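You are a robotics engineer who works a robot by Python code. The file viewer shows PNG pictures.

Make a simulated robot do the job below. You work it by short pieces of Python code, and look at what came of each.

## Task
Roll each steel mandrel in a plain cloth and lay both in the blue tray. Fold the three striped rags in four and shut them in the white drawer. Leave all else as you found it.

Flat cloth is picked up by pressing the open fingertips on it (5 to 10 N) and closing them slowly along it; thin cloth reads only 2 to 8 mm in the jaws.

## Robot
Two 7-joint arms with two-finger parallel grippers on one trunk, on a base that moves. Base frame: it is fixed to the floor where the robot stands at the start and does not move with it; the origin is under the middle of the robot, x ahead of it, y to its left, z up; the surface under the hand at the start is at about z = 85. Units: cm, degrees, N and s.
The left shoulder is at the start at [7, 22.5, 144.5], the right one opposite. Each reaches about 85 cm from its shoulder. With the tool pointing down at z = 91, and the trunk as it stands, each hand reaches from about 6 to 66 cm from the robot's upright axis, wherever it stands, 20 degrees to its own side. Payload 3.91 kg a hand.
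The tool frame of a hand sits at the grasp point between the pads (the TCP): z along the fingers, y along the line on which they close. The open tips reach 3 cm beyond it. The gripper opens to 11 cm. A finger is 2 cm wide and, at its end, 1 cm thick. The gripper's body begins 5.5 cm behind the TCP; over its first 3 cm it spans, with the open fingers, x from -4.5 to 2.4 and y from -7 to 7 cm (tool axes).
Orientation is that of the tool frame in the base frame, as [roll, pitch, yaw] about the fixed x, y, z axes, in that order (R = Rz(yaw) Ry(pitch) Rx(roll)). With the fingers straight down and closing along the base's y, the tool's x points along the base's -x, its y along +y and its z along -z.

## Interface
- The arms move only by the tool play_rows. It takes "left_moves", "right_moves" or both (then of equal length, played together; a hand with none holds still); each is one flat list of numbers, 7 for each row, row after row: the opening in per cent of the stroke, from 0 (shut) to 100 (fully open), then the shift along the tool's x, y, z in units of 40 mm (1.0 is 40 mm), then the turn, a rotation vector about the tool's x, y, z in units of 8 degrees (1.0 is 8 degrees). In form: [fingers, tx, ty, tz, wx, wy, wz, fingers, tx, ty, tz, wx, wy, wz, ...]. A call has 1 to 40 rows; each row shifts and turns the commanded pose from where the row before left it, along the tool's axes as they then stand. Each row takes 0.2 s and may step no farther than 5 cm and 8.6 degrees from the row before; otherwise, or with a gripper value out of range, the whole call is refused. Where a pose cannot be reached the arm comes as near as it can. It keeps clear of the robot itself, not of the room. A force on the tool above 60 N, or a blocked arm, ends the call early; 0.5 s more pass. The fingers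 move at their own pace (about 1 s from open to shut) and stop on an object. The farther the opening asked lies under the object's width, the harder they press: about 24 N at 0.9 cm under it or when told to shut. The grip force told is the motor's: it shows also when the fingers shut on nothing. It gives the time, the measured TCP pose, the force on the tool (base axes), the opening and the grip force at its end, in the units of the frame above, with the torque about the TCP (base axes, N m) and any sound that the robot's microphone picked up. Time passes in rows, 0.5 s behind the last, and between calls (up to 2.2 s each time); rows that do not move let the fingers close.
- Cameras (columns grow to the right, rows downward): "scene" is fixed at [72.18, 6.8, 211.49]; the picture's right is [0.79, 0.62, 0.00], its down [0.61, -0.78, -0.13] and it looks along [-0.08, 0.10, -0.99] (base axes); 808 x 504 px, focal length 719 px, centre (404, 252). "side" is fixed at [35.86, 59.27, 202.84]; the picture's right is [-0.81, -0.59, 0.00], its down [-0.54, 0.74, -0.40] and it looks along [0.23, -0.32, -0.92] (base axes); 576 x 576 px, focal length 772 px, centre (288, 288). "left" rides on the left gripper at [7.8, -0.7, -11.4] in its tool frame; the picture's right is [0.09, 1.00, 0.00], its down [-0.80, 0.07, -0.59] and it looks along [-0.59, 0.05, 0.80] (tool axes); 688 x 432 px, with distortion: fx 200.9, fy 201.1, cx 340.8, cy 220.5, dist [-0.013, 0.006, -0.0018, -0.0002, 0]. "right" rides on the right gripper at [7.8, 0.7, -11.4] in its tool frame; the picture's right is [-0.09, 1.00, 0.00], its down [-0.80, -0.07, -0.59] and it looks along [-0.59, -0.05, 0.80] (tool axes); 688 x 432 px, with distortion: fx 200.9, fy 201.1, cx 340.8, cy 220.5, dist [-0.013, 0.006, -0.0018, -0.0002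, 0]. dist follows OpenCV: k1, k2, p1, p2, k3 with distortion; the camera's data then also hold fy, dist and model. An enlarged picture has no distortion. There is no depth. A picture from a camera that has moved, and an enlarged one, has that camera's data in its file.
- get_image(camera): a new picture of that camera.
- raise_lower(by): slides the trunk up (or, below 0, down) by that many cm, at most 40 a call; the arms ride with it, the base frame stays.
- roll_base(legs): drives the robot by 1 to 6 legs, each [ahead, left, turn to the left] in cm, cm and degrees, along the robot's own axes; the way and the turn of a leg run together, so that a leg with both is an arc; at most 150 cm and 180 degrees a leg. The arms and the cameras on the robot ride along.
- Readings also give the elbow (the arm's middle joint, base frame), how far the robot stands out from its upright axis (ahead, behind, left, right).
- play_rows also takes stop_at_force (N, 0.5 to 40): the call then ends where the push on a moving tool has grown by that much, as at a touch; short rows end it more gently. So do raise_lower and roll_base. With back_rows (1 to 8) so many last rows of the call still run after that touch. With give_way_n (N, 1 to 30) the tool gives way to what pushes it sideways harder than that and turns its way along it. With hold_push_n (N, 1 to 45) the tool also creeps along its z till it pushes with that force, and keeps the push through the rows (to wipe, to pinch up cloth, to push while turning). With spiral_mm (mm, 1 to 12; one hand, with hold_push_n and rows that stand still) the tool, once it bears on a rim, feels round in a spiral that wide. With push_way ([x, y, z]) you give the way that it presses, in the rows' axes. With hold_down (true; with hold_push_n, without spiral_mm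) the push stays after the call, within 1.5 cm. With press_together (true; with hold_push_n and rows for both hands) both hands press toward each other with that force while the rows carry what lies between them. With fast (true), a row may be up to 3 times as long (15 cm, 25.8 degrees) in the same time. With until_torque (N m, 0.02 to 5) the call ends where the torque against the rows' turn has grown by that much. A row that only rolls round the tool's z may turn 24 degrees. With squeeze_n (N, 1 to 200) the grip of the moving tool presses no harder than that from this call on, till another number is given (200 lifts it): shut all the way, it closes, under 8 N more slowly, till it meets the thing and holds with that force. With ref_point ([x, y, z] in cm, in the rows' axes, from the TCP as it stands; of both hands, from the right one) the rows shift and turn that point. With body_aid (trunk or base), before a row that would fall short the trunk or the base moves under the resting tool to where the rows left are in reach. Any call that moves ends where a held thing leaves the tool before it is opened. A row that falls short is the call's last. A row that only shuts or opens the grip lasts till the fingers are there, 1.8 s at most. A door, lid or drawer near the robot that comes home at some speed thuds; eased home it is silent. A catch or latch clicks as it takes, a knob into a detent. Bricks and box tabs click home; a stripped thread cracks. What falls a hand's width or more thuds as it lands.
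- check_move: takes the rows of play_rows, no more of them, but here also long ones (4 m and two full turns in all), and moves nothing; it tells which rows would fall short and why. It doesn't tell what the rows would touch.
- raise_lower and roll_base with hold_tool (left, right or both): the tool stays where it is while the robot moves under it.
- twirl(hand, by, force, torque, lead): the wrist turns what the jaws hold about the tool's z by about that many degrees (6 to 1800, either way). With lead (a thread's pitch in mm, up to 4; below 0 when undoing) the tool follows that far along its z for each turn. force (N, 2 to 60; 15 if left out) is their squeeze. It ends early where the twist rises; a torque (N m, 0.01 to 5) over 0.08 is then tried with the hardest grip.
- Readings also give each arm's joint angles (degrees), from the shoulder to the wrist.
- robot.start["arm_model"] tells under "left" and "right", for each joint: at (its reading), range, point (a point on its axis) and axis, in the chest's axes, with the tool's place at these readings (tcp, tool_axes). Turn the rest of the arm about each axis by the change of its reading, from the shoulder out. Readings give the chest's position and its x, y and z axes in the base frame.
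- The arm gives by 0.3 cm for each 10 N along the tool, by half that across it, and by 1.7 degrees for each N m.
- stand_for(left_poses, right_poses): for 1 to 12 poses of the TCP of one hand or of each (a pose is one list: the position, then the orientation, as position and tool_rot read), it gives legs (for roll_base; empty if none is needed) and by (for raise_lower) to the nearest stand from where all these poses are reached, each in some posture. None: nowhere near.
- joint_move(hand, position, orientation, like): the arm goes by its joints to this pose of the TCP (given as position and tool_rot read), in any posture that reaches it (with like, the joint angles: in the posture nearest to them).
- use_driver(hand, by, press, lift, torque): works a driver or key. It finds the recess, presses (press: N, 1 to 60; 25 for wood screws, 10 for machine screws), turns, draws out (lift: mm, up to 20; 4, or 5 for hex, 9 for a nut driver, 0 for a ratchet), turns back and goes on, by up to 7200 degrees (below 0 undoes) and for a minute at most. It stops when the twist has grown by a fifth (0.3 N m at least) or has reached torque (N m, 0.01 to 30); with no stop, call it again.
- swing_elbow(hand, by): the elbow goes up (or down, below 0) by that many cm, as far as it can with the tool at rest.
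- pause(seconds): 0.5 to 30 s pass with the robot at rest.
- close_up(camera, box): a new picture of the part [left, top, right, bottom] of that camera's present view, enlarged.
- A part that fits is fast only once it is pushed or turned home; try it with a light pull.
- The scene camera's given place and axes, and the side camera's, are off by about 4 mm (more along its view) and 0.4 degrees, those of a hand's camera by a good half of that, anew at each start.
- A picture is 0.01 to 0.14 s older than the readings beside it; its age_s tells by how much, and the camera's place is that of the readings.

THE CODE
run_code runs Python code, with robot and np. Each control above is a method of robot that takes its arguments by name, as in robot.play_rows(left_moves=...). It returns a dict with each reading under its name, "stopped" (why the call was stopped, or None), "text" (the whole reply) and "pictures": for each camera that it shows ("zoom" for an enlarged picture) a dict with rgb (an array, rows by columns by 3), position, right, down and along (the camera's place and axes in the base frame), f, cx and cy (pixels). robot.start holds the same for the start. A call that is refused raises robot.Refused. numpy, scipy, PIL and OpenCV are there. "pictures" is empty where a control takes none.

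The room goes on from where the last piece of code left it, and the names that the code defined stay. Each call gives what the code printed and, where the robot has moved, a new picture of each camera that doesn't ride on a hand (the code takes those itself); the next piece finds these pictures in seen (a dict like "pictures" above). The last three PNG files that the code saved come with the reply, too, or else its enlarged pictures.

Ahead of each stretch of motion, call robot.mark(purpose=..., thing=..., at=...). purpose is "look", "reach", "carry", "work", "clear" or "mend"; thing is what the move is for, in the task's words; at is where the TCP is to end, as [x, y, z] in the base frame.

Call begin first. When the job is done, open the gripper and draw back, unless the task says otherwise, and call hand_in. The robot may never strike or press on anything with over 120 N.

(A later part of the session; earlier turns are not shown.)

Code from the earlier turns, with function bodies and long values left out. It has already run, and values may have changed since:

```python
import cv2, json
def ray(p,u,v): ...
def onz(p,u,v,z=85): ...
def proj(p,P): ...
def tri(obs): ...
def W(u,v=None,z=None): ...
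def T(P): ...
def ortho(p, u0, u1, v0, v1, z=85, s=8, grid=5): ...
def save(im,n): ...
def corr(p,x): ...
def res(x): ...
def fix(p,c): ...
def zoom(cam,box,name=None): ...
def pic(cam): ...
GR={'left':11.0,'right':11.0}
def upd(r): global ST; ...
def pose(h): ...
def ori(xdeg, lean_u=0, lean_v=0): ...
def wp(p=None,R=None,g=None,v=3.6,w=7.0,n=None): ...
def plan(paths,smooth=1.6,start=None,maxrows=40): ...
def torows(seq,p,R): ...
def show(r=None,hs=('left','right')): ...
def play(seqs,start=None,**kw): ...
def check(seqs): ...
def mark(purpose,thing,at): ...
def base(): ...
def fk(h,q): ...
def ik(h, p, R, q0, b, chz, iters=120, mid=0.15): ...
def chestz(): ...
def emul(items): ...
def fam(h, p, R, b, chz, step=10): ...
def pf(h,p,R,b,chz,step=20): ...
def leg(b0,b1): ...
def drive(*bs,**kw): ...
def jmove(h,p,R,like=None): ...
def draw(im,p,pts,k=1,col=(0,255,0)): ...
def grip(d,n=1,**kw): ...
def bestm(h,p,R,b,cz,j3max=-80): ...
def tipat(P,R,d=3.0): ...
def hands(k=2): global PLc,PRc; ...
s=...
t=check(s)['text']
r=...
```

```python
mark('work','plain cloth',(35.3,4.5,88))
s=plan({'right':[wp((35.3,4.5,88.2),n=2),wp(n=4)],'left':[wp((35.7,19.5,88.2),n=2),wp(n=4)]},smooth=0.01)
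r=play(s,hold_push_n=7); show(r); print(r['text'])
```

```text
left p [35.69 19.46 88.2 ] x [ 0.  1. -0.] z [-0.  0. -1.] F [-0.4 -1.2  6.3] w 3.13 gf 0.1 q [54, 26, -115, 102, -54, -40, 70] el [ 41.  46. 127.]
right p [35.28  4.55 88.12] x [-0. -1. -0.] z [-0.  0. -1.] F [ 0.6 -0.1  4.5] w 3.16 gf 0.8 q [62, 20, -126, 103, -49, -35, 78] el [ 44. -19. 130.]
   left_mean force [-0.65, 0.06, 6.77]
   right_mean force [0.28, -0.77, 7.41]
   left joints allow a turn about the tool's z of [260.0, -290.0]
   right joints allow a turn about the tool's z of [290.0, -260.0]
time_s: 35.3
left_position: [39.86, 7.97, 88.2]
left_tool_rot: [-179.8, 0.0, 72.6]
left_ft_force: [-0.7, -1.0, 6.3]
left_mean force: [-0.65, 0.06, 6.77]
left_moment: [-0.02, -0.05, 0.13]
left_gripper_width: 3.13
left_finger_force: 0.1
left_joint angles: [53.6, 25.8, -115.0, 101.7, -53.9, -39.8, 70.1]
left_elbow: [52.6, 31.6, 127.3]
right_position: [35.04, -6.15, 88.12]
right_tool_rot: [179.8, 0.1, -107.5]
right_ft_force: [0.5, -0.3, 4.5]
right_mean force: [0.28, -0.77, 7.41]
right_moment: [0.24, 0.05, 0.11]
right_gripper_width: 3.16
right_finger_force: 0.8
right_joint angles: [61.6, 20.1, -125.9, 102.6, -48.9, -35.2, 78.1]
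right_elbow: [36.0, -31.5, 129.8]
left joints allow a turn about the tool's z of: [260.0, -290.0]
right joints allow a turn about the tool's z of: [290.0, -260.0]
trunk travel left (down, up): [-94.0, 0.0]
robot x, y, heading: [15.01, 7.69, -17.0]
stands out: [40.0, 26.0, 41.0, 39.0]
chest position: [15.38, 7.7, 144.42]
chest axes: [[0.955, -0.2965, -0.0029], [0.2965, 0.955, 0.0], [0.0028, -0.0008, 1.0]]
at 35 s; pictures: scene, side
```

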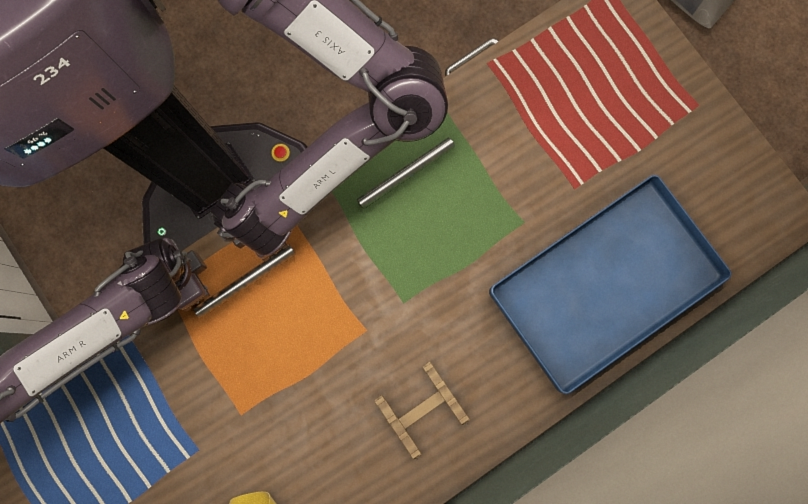

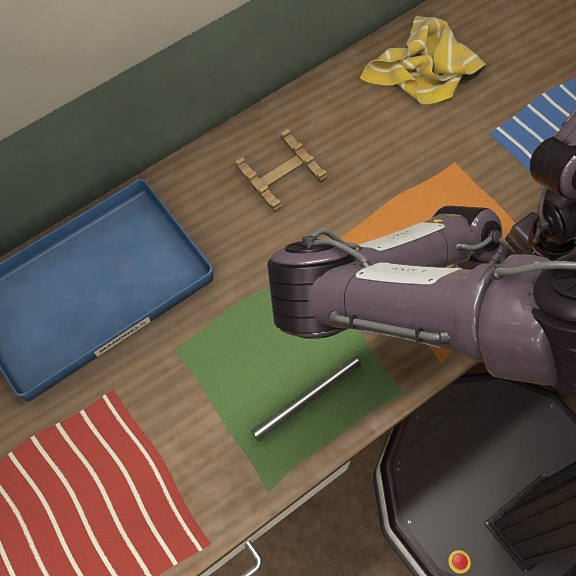

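```python
def pinch(shifts,push=7,step=0.42,hold=2):
    # shifts: {hand: total shift vector (table axes)}; closes from the present opening to 0
    g0=max(GR[h] for h in shifts); n=int(np.ceil(g0/step)); seqs={}
    for h,d in shifts.items():
        p,R=pose(h); d=np.array(d,float)
        seqs[h]=[(p+d*np.clip((i-1)/n,0,1),R,max(0,GR[h]*(1-i/n))) for i in range(1,n+1+hold)]
    return play(seqs,hold_push_n=push)
r=pinch({'left':(1.4,0,0),'right':(1.4,0,0)}); show(r)
def hz(box=(200,60,500,260)):
    global ZL,ZR
    ZL=zoom('left',box); ZR=zoom('right',box); save(np.hstack([ZL['rgb'],ZR['rgb']]),'h.png')
hz()
```

```text
left p [36.85 19.47 88.2 ] x [ 0.    1.   -0.01] z [-0.01 -0.01 -1.  ] F [-3.2 -0.5  7.4] w 0.67 gf 14.4 q [54, 26, -114, 100, -54, -38, 69] el [ 41.  46. 128.]
right p [36.4   4.6  88.11] x [ 0. -1. -0.] z [-0.01  0.   -1.  ] F [-0.7 -1.1  6.9] w 0.2 gf 4.2 q [62, 20, -125, 101, -49, -33, 77] el [ 44. -19. 130.]
   left joints allow a turn about the tool's z of [260.0, -290.0]
   right joints allow a turn about the tool's z of [290.0, -260.0]
at 38 s; pictures: scene, side, h.png
```

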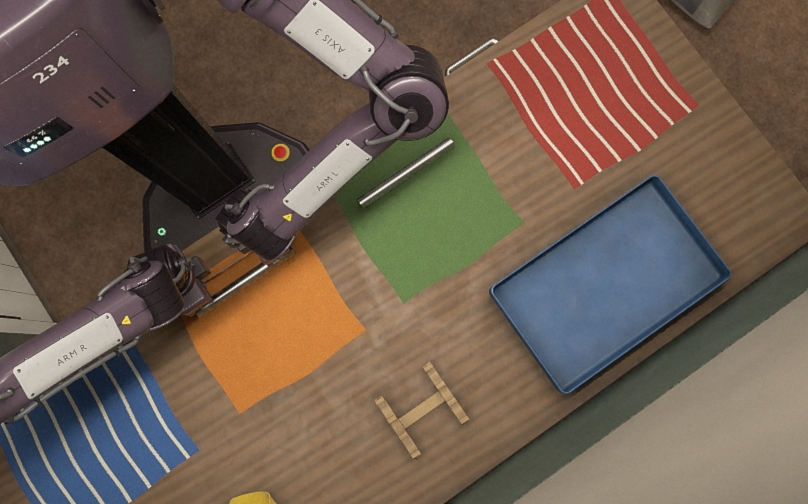

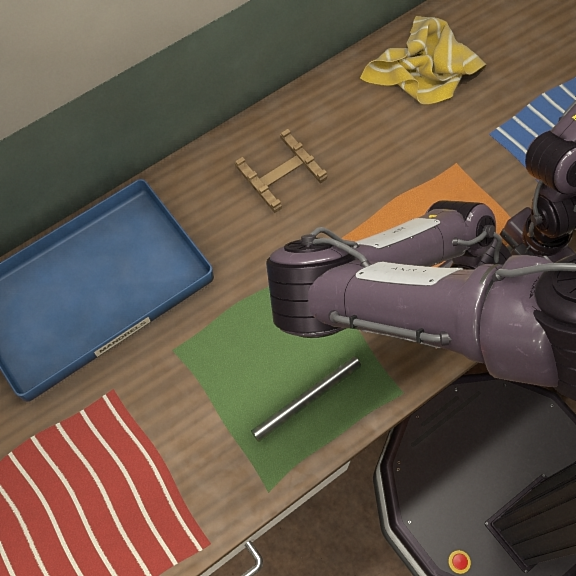

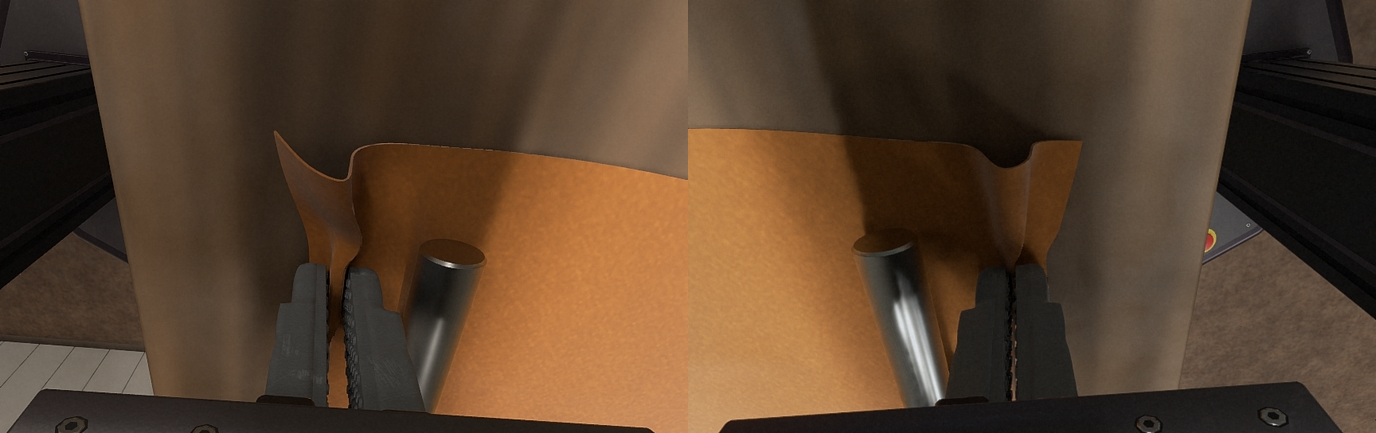

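```python
print(T(onz(ZL,452,253,86.25)).round(2),T(onz(ZR,195,243,86.25)).round(2))
print('corners',T(onz(ZL,275,131,85.2)).round(2),T(onz(ZR,394,141,85.2)).round(2))
r=robot.get_image(camera='scene'); print(r.keys())
zs=zoom('scene',[150,210,390,420],'z1.png')
```

```text
[40.44 21.58 86.25] [40.31  1.97 86.25]
corners [34.53 24.48 85.2 ] [33.7  -0.32 85.2 ]
dict_keys(['stopped', 'text', 'taken', 'pictures'])
at 38 s; pictures: z1.png
```

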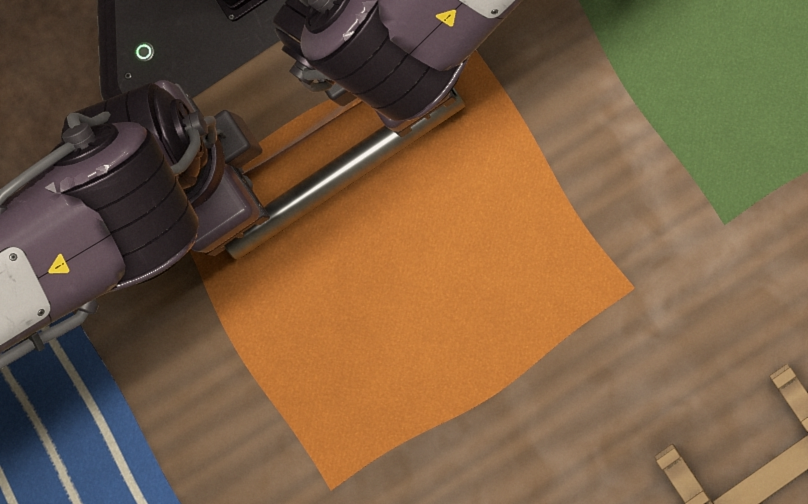

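```python
XD={'left':90,'right':270}
def tipwp(h,u,v,z,lean=0,**k):
    R=ori(XD[h],lean); return wp(tipat((u,v,z),R),R,**k)
pth={h:[tipwp(h,u0+.3,v,86.5,0,v_=0) if 0 else wp(tipat((u0+.35,v,86.5),ori(XD[h])),ori(XD[h]),v=.8),
        wp(tipat((u0+1.1,v,87.6),ori(XD[h],3)),ori(XD[h],3),v=.8),
        wp(tipat((u0+2.2,v,88.1),ori(XD[h],10)),ori(XD[h],10),v=1),
        wp(tipat((u0+4.4,v,88.15),ori(XD[h],28)),ori(XD[h],28),v=1.1,w=5)] for h,u0,v in (('left',36.85,19.45),('right',36.55,4.6))}
s=plan(pth); t=check(s)['text']; print(t,len(s['left']))
if t.startswith('every'):
    mark('work','plain cloth',s['right'][-1][0]); r=play(s); show(r); hz(); zs=zoom('scene',[150,210,390,420],'z1.png')
```

```text
every row is in reach 11
left p [42.9  19.61 90.61] x [-0.    1.    0.01] z [-0.46  0.01 -0.89] F [-0.5 -2.5  1.6] w 0.67 gf 13.9 q [60, 17, -106, 74, -73, 2, 58] el [ 44.  41. 129.]
right p [42.59  4.59 90.63] x [-0. -1.  0.] z [-0.46 -0.   -0.89] F [0.3 0.4 1.3] w 0.2 gf 4.0 q [66, 15, -117, 77, -65, 9, 64] el [ 46. -16. 132.]
   left joints allow a turn about the tool's z of [250.0, -120.0]
   right joints allow a turn about the tool's z of [120.0, -250.0]
at 41 s; pictures: scene, side, h.png, z1.png
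```

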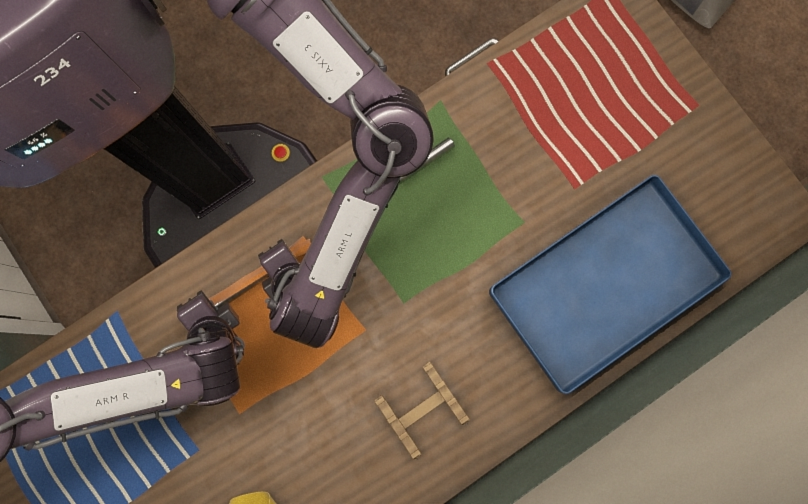

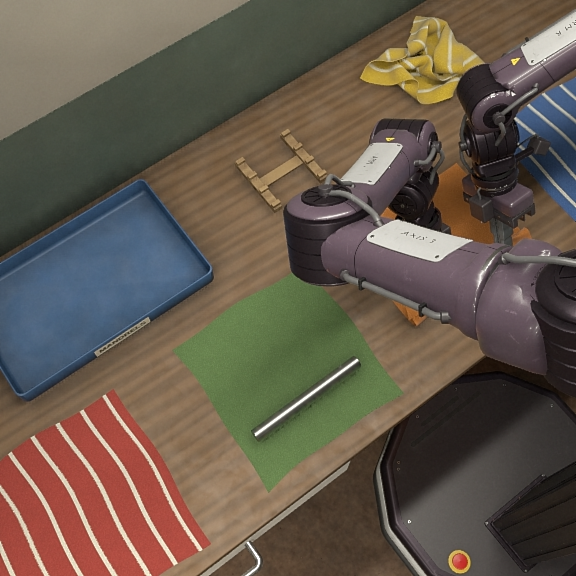

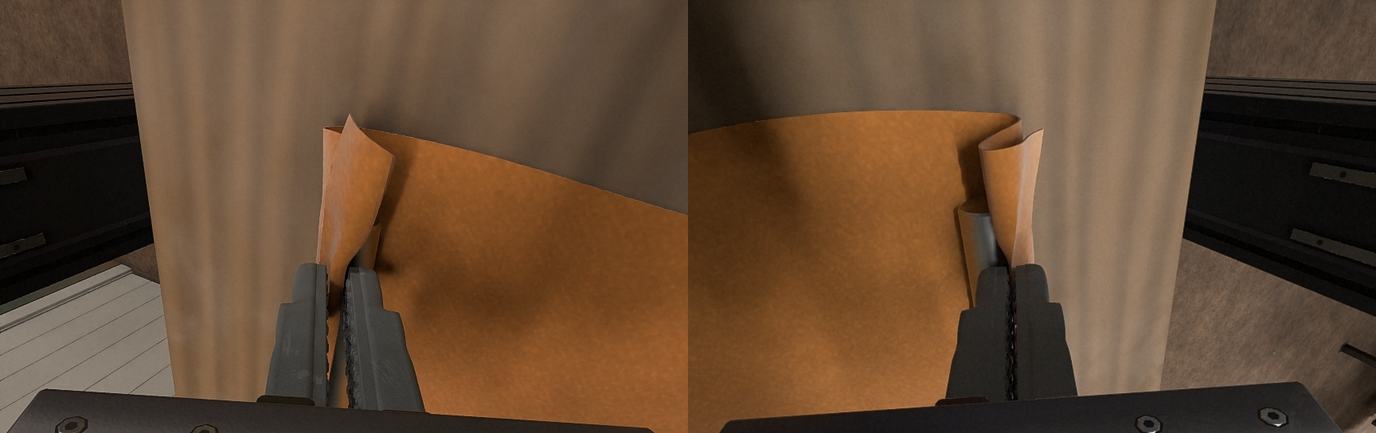

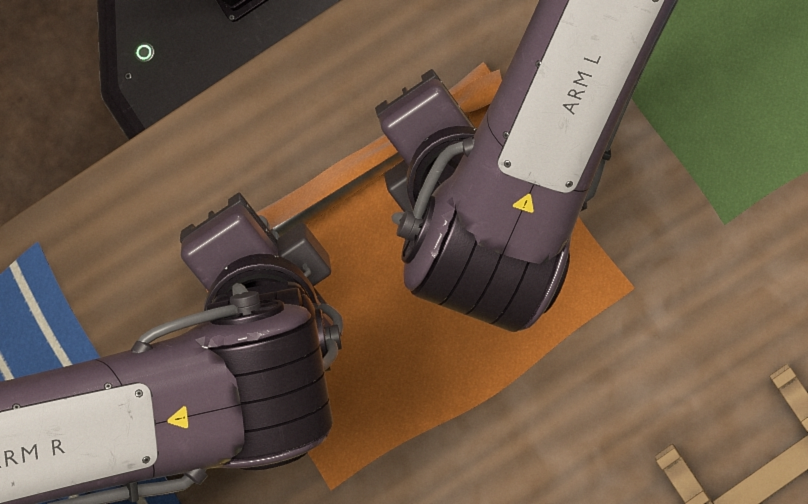

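```python
hz((290,100,410,200))
zs=zoom('scene',[200,225,320,320],'z1.png'); zd=zoom('side',[380,180,540,340],'z2.png')
```

```text
at 41 s; pictures: h.png, z1.png, z2.png
```

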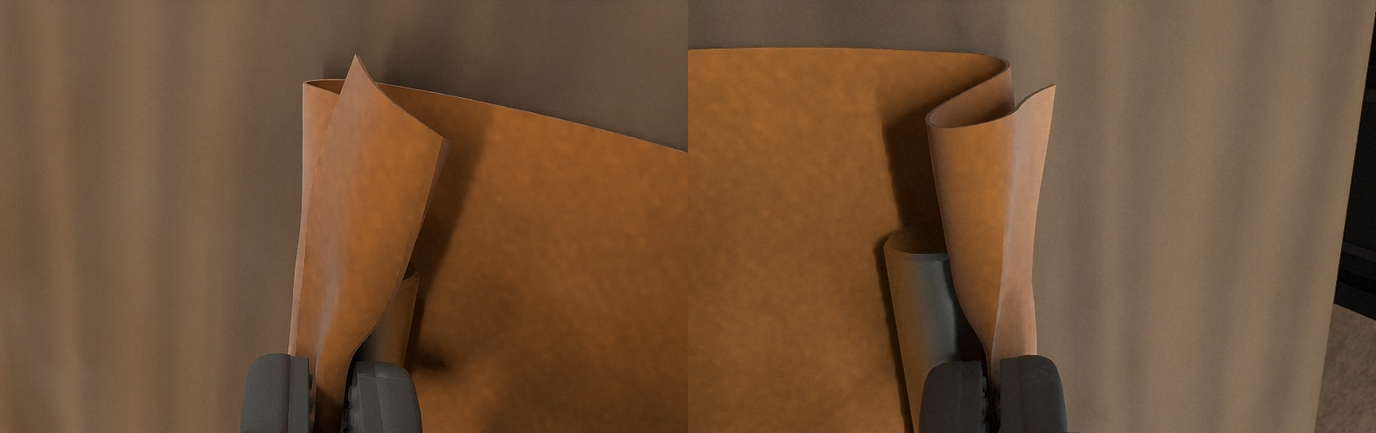

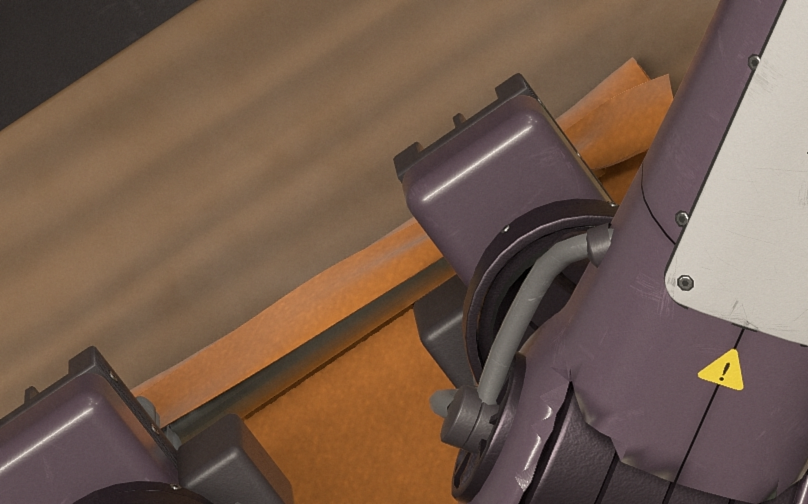

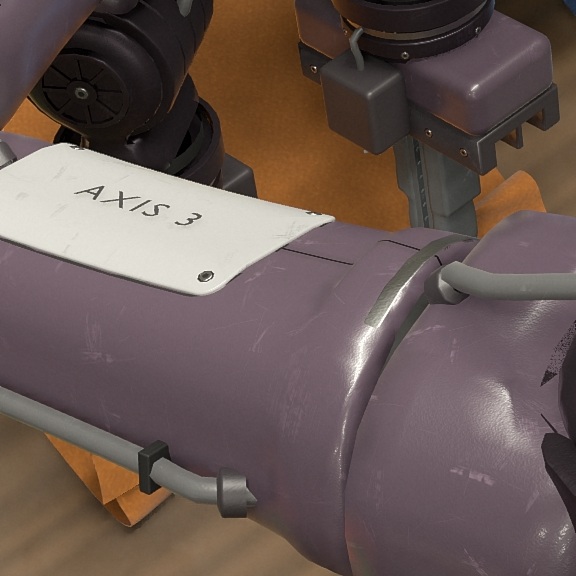

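```python
print(T(onz(ZR,230,240,86.25)).round(2))
for h in ('left','right'):
    p,R=pose(h); print(h,(p+3*R.as_matrix()[:,2]).round(2))
a=draw(ZL['rgb'].copy(),ZL,[(u+1.1*np.cos(t),21.7,86.25+1.1*np.sin(t)) for u in (41.5,) for t in np.linspace(0,6.28,13)])
b=draw(ZR['rgb'].copy(),ZR,[(u+1.1*np.cos(t),1.9,86.25+1.1*np.sin(t)) for u in (41.5,) for t in np.linspace(0,6.28,13)])
save(np.hstack([a,b]),'h.png')
save(ortho(zs,34,48,0,28,z=86.25,s=40,grid=1),'o.png')
```

```text
[41.45  1.88 86.25]
left [41.51 19.63 87.95]
right [41.21  4.59 87.97]
at 41 s; pictures: h.png, o.png
```

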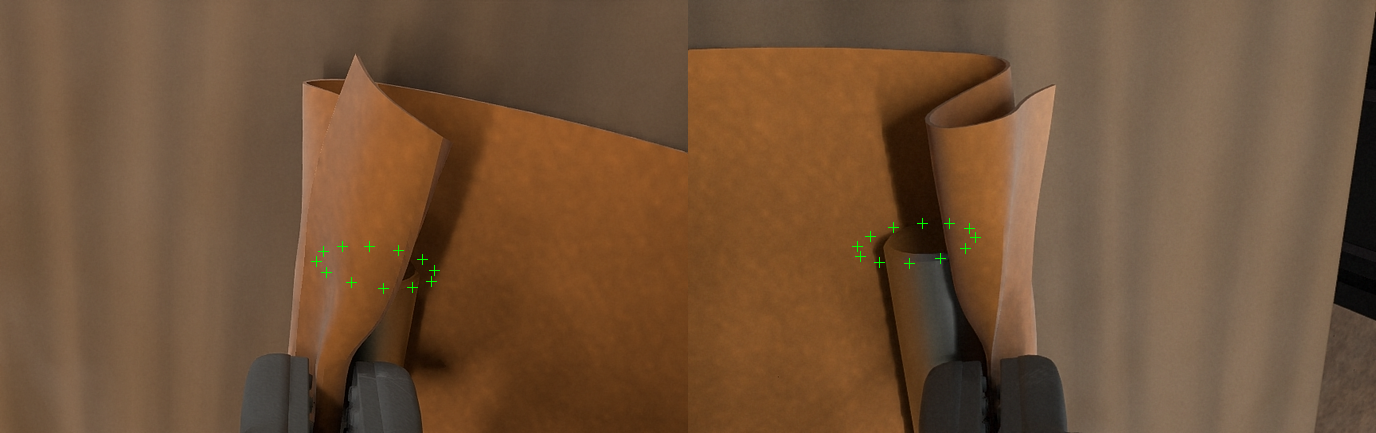

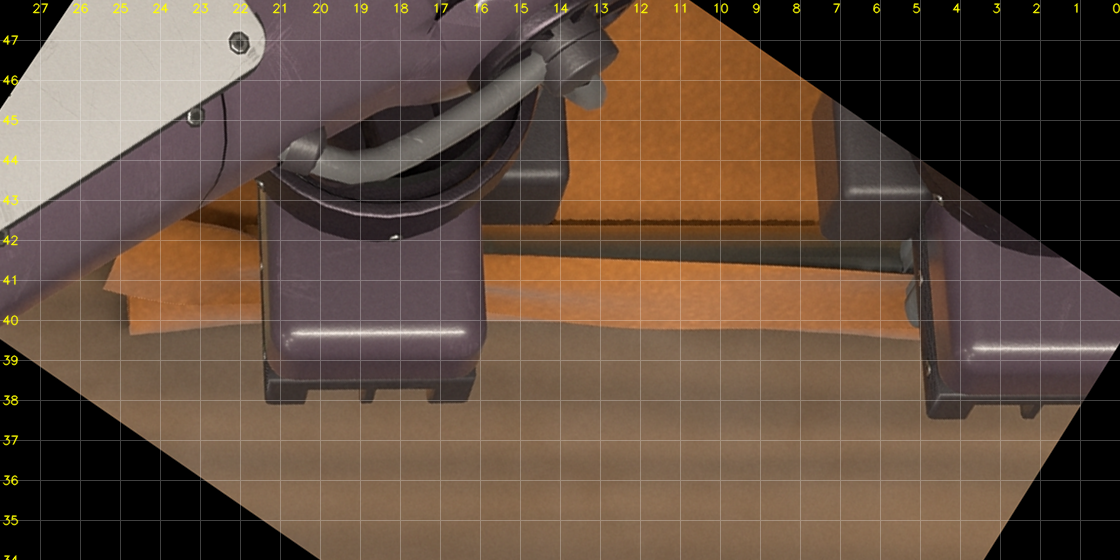

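```python
R1=ori(270,28)
s=plan({'right':[wp(tipat((41.5,4.6,88.3),R1),R1,g=3.0,n=3),wp(tipat((42.6,4.8,90.3),ori(270,18)),ori(270,18),g=4.4,v=1.0),wp(tipat((42.0,5.0,91.3),ori(270,0)),ori(270,0),v=1.2)]})
mark('work','plain cloth',s['right'][-1][0]); r=play(s); show(r); hz((260,80,440,230)); zs=zoom('scene',[170,215,330,335],'z1.png')
```

```text
left p [42.9  19.66 90.59] x [-0.    1.    0.01] z [-0.46  0.01 -0.89] F [ 0.  -0.8  1.5] w 0.67 gf 13.7 q [60, 17, -106, 74, -73, 2, 58] el [ 44.  41. 129.]
right p [41.98  4.96 94.31] x [-0.01 -1.    0.  ] z [ 0. -0. -1.] F [0.7 0.7 0.4] w 4.41 gf 0.1 q [70, 23, -118, 106, -59, -27, 80] el [ 45. -21. 134.]
   right joints allow a turn about the tool's z of [100.0, -270.0]
at 44 s; pictures: scene, side, h.png, z1.png
```

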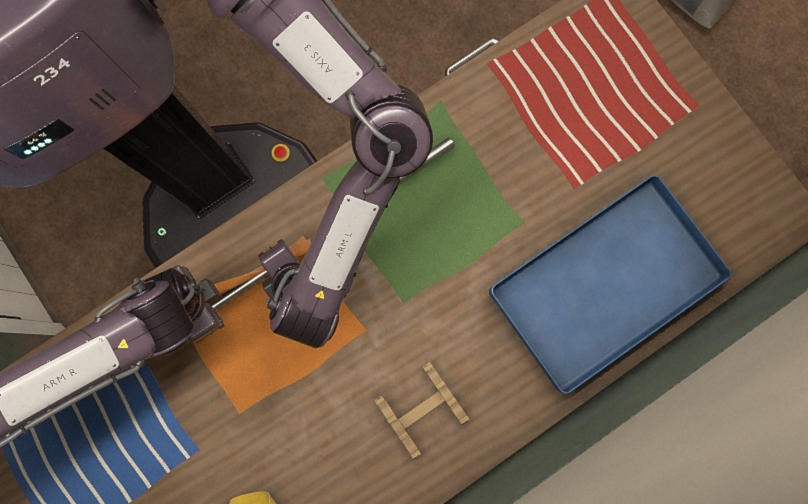

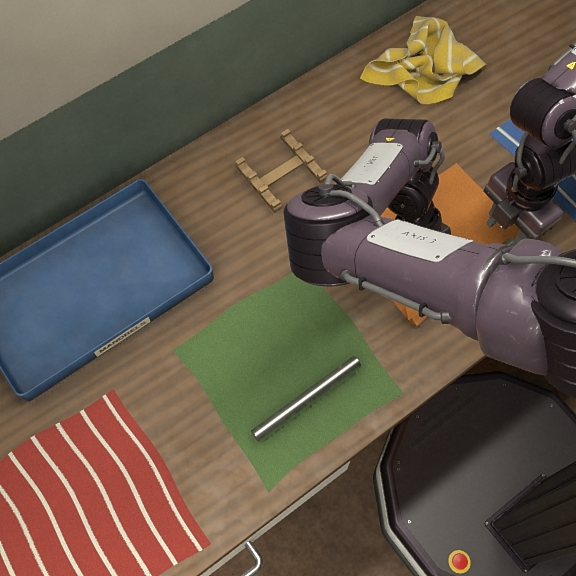

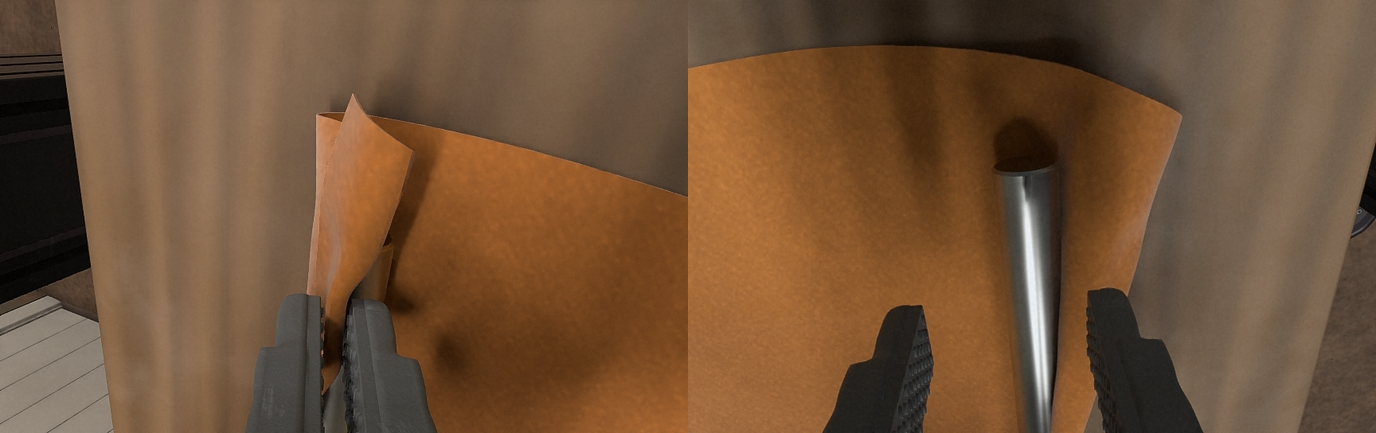

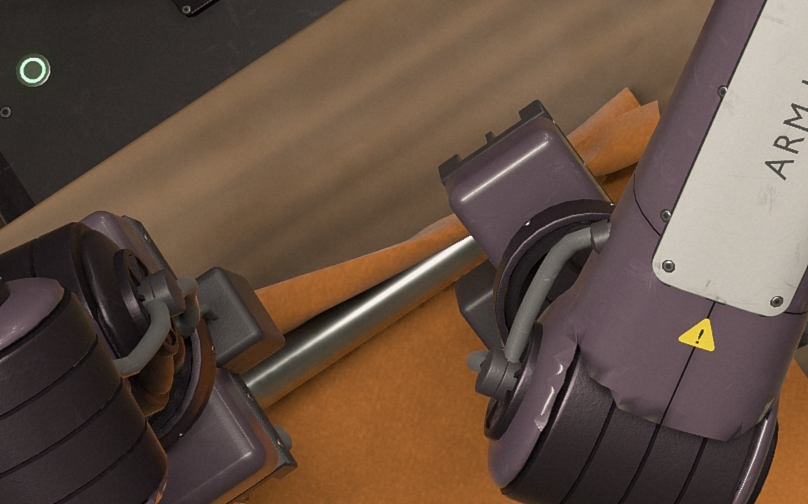

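```python
hands(); zd=zoom('side',[440,170,570,300],'z2.png')
```

```text
at 44 s; pictures: l.png, r.png, z2.png
```

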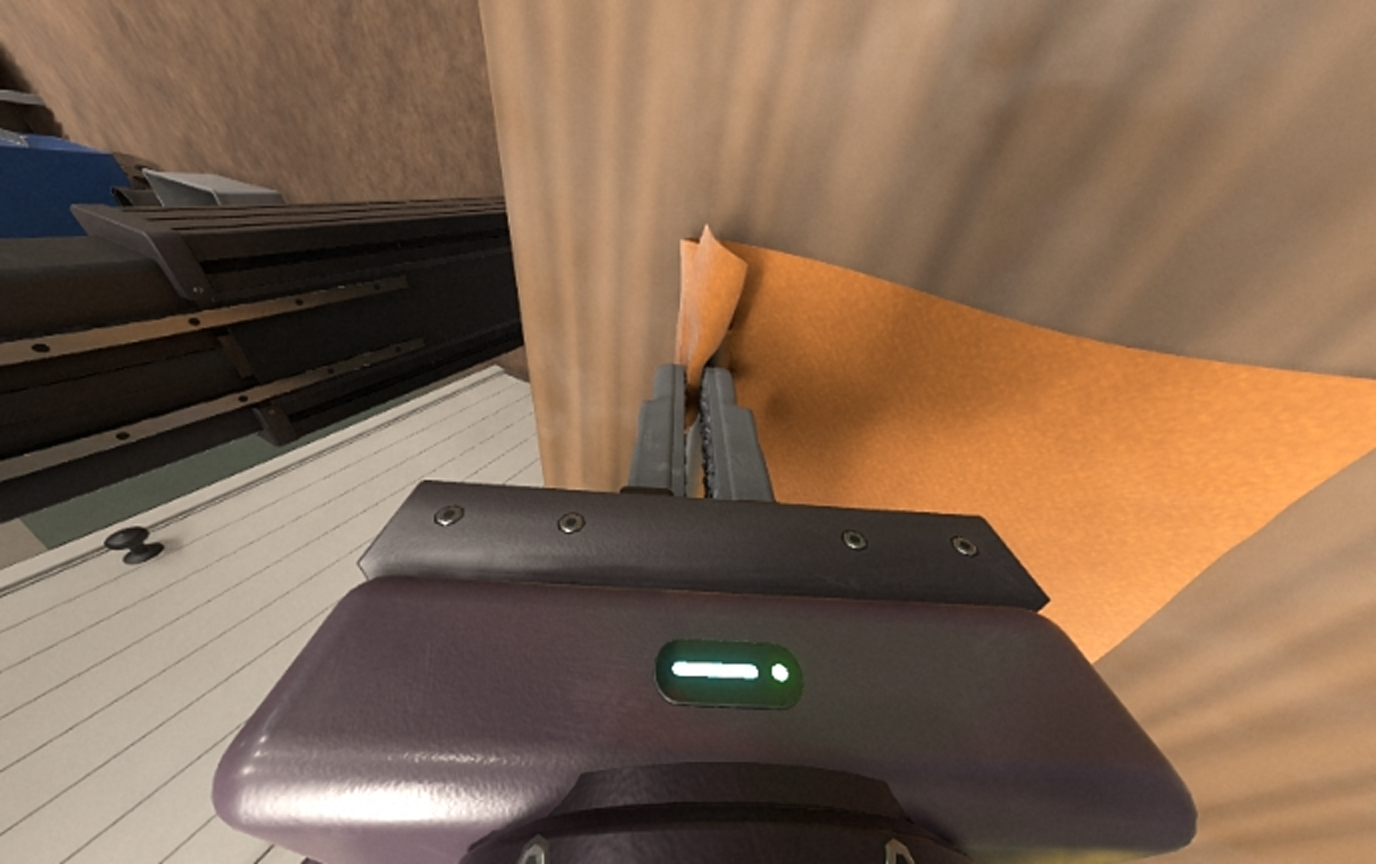

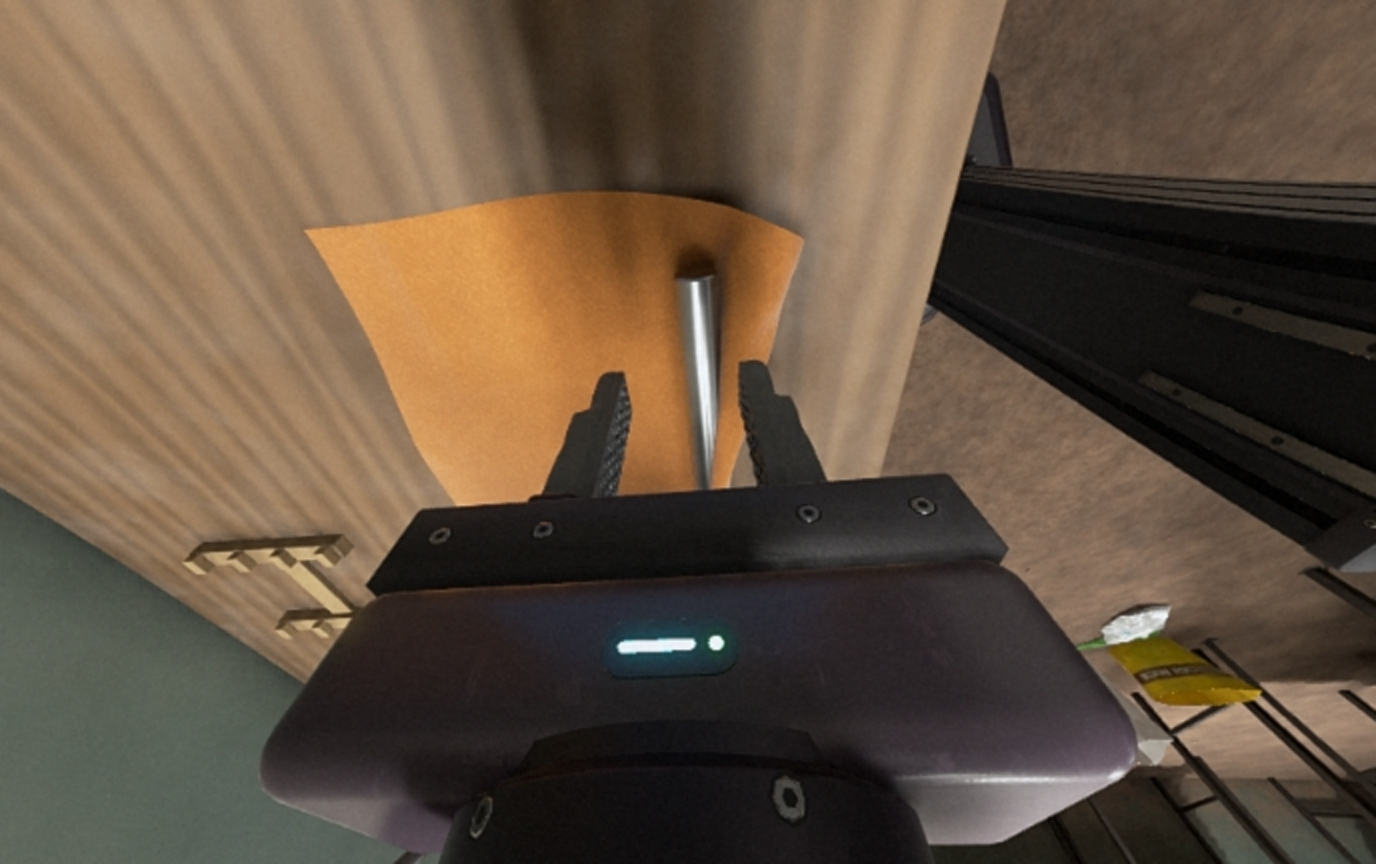

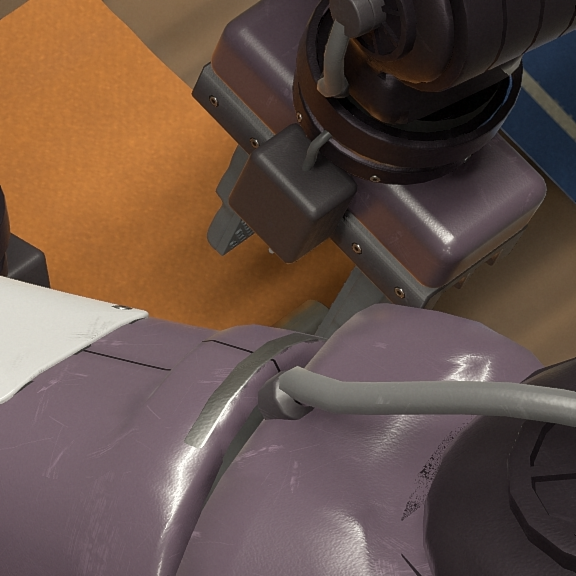

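```python
def onv(p,a,b,v):
    d=T(ray(p,a,b)); o=T(p['position']); return o+d*(v-o[1])/d[1]
for v in (-1,-.7,-.3,0): print('corner',onv(ZR,493,116,v).round(2))
print([onv(ZR,a,b,-.8).round(1) for a,b in [(250,46),(300,50),(350,57),(400,70),(450,92)]])
for z in (87,88,89,90):
    print(z,'hand',[T(onz(PRc,a/2,b/2,z))[:2].round(1) for a,b in [(783,305),(768,360),(733,480)]],'scene',[T(onz(zs,a,b,z))[:2].round(1) for a,b in [(257,289),(330,265),(405,243)]])
```

```text
corner [38.62 -1.   96.04]
corner [38.23 -0.7  94.53]
corner [37.71 -0.3  92.52]
corner [37.33  0.   91.01]
[array([44.5, -0.8, 75.2]), array([42.1, -0.8, 79.6]), array([40.3, -0.8, 83.9]), array([39.2, -0.8, 88.2]), array([38.6, -0.8, 92.3])]
87 hand [array([37. ,  3.5]), array([37.6,  6.2]), array([39.6, 14.2])] scene [array([38.2,  7.5]), array([39. , 10.5]), array([40. , 13.6])]
88 hand [array([37.2,  3.2]), array([37.8,  5.7]), array([39.6, 13.3])] scene [array([38.4,  7.6]), array([39.3, 10.7]), array([40.3, 13.7])]
89 hand [array([37.5,  2.8]), array([38. ,  5.3]), array([39.7, 12.4])] scene [array([38.6,  7.8]), array([39.5, 10.8]), array([40.5, 13.8])]
90 hand [array([37.7,  2.5]), array([38.2,  4.8]), array([39.8, 11.5])] scene [array([38.9,  8. ]), array([39.7, 10.9]), array([40.7, 13.9])]
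at 44 s; pictures: none, as the robot has not moved
```

```python
R0r=ori(270)
s=plan({'right':[wp((41,5,96.8),v=2),wp((34.3,5,96.8),v=3),wp((33.4,5,91.2),v=2.5),wp((39,5,91.05),v=1.8),wp((40.7,5,90.9),v=1.2),wp((41.1,5,88.85),v=.8)]},smooth=1.3)
t=check(s)['text']; print(t,len(s['right']))
if t.startswith('every'):
    mark('work','plain cloth',s['right'][-1][0]); r=play(s); show(r); hz((260,80,440,230)); zs=zoom('scene',[170,215,330,335],'z1.png')
```

```text
every row is in reach 15
left p [42.89 19.63 90.54] x [-0.    1.    0.01] z [-0.46  0.01 -0.89] F [ 0.2 -1.2  0.7] w 0.67 gf 14.0 q [60, 17, -106, 74, -73, 2, 58] el [ 44.  41. 129.]
right p [41.13  4.94 88.85] x [-0. -1. -0.] z [-0.  0. -1.] F [-1.5 -0.2 -0.6] w 4.41 gf 0.1 q [65, 20, -123, 97, -51, -28, 75] el [ 45. -19. 132.]
   right joints allow a turn about the tool's z of [290.0, -260.0]
at 47 s; pictures: scene, side, h.png, z1.png
```

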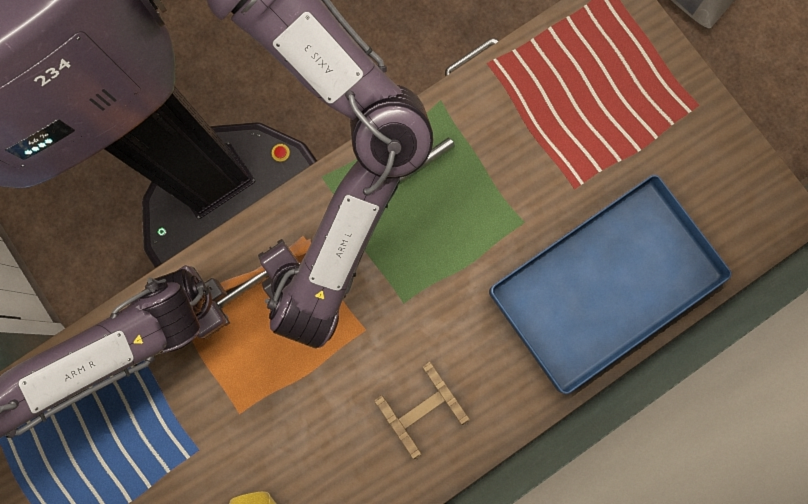

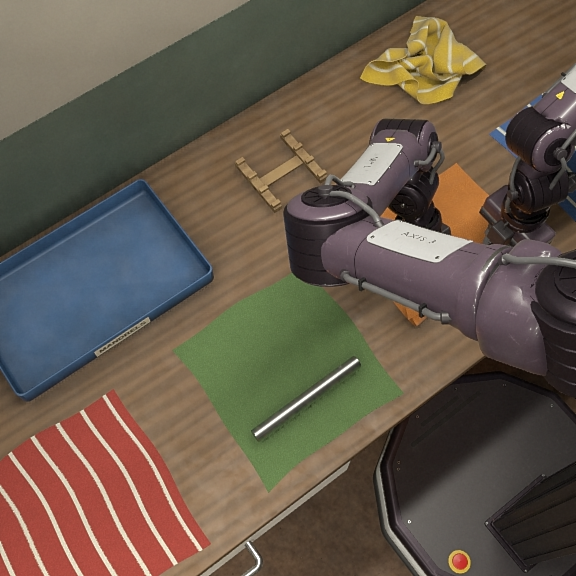

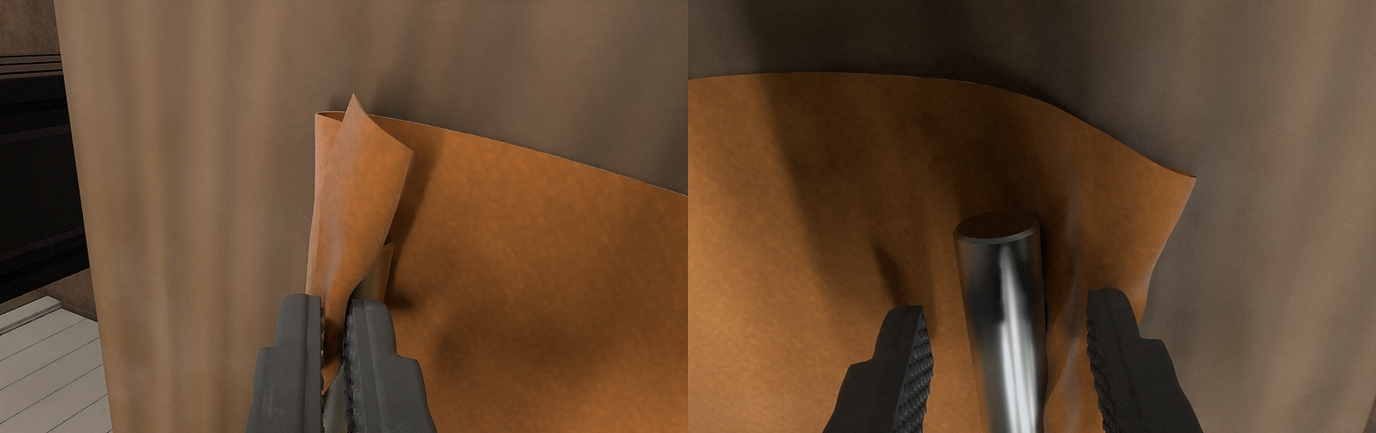

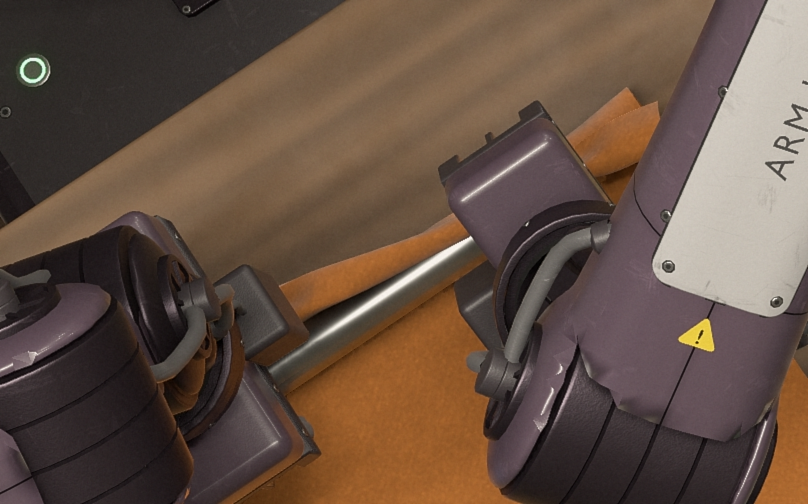

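```python
X,e=tri([(ZR,508,178),(PRc,803/2,239/2)]); print(T(X).round(2),e)
for z in (85.2,86,87,88,89,90): print(z,T(onz(ZR,508,178,z)).round(1),T(onz(PRc,803/2,239/2,z)).round(1))
PRold=PRc
hands(); zd=zoom('side',[440,170,570,300],'z2.png')
```

```text
[36.94  0.36 89.11] [0.0829746175242865, 0.08297461752428983]
85.2 [35.9  1.5 85.2] [35.9  1.1 85.2]
86 [36.1  1.3 86. ] [36.1  0.9 86. ]
87 [36.4  1.  87. ] [36.3  0.7 87. ]
88 [36.7  0.7 88. ] [36.6  0.6 88. ]
89 [37.   0.4 89. ] [36.8  0.4 89. ]
90 [37.3  0.1 90. ] [37.1  0.2 90. ]
at 47 s; pictures: l.png, r.png, z2.png
```

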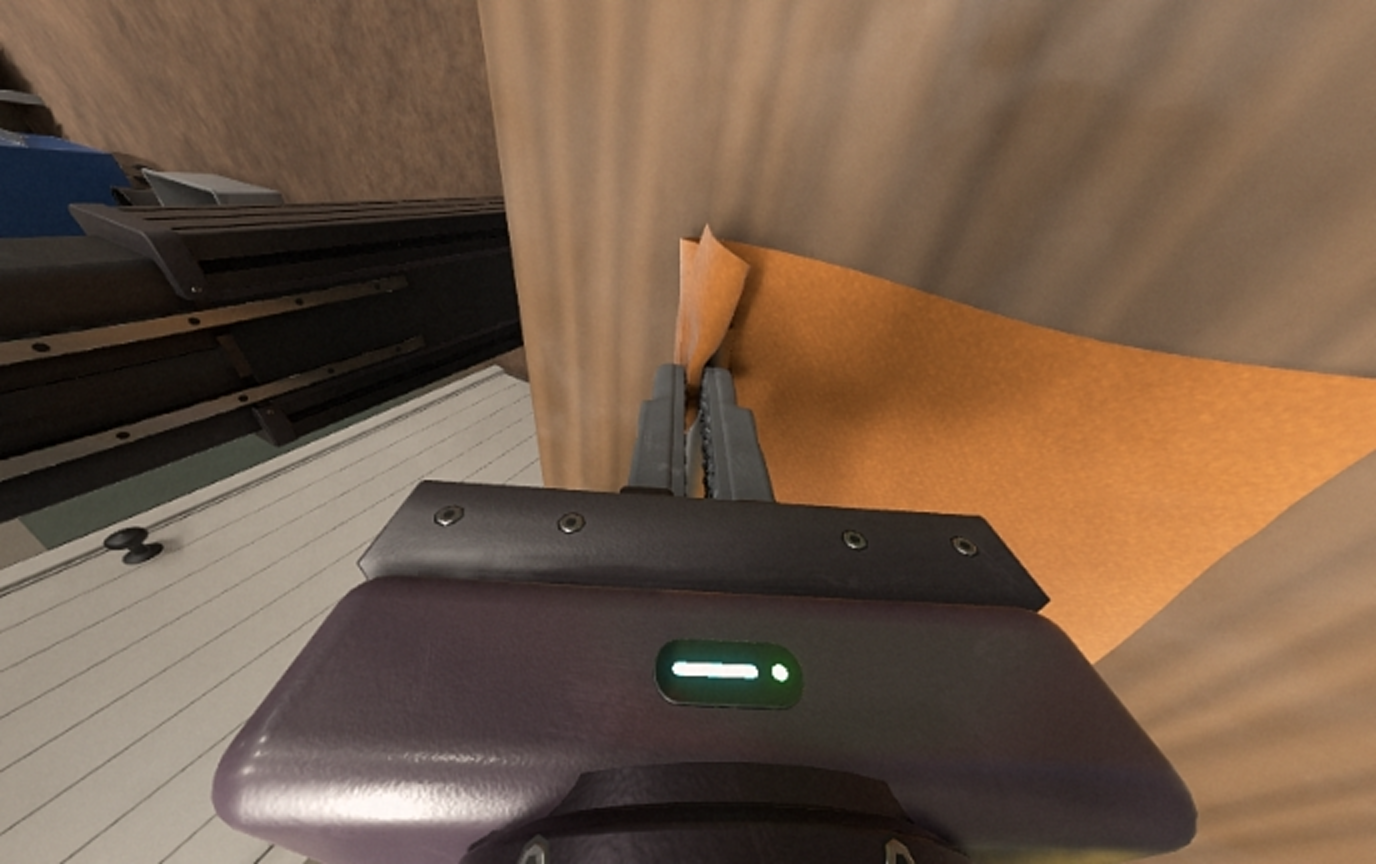

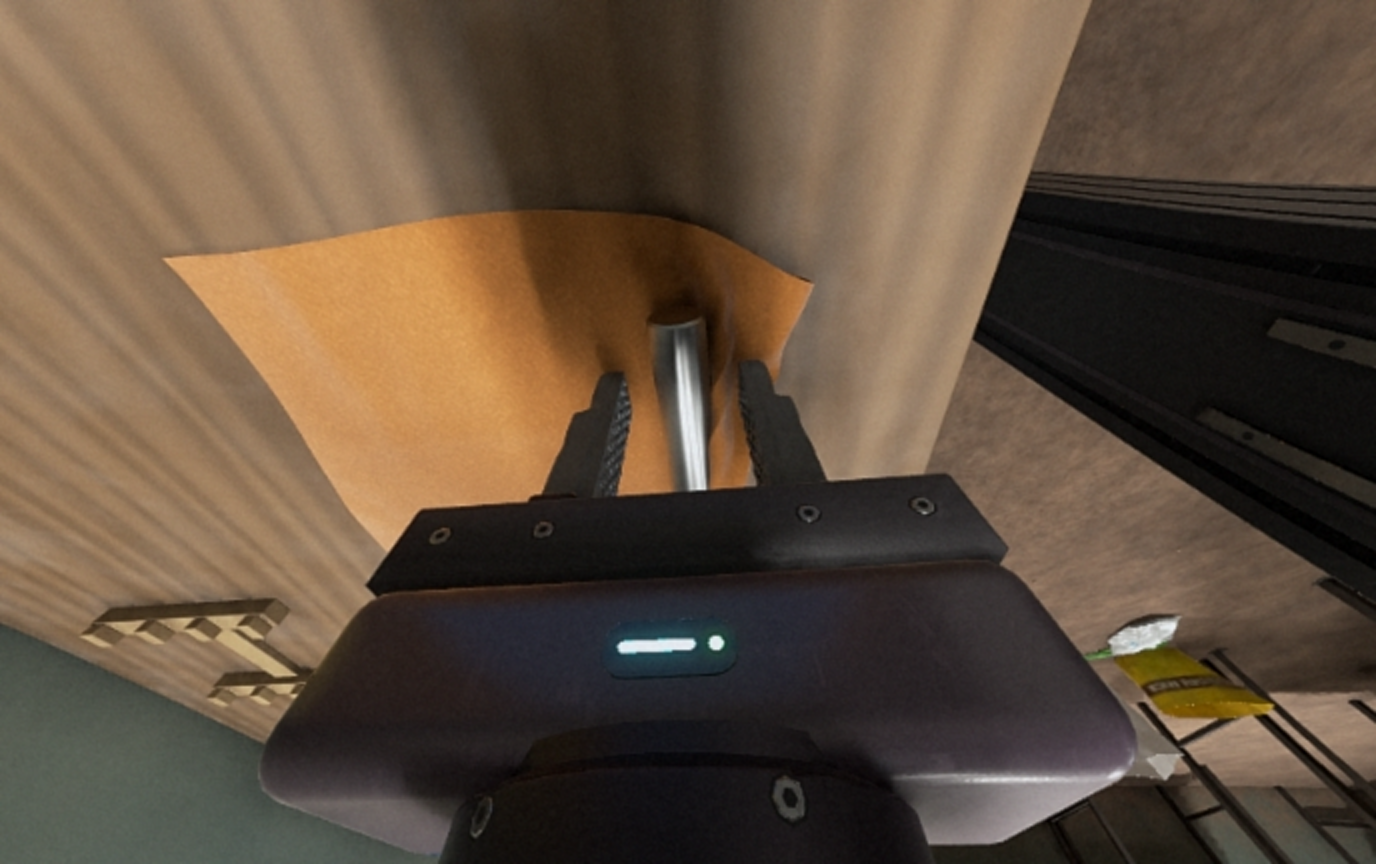

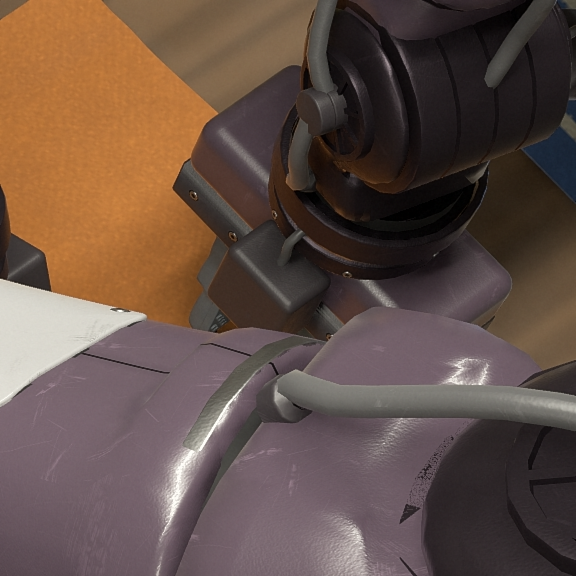

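```python
print('far corner',T(onz(PRc,164/2,258/2,85.15)).round(2))
print('mandrel end',T(onz(ZR,997-688,226,86.25)).round(2))
print([T(onz(PRc,a/2,b/2,85.15))[:2].round(1) for a,b in [(600,211),(660,216),(700,226),(750,253),(813,283),(782,350)]])
a=zoom('right',[330,95,430,195]); b=zoom('scene',[205,255,275,305])
def bright(im,g=0.6): return (255*(im/255.)**g).astype(np.uint8)
save(bright(a['rgb']),'z1.png'); save(bright(b['rgb']),'z2.png')
```

```text
far corner [58.91 -1.45 85.15]
mandrel end [40.98  1.92 86.25]
[array([43.2, -1.5]), array([41.2, -1.1]), array([39.9, -0.7]), array([38.2,  0.3]), array([35.9,  1.5]), array([36.9,  4.1])]
at 47 s; pictures: z1.png, z2.png
```

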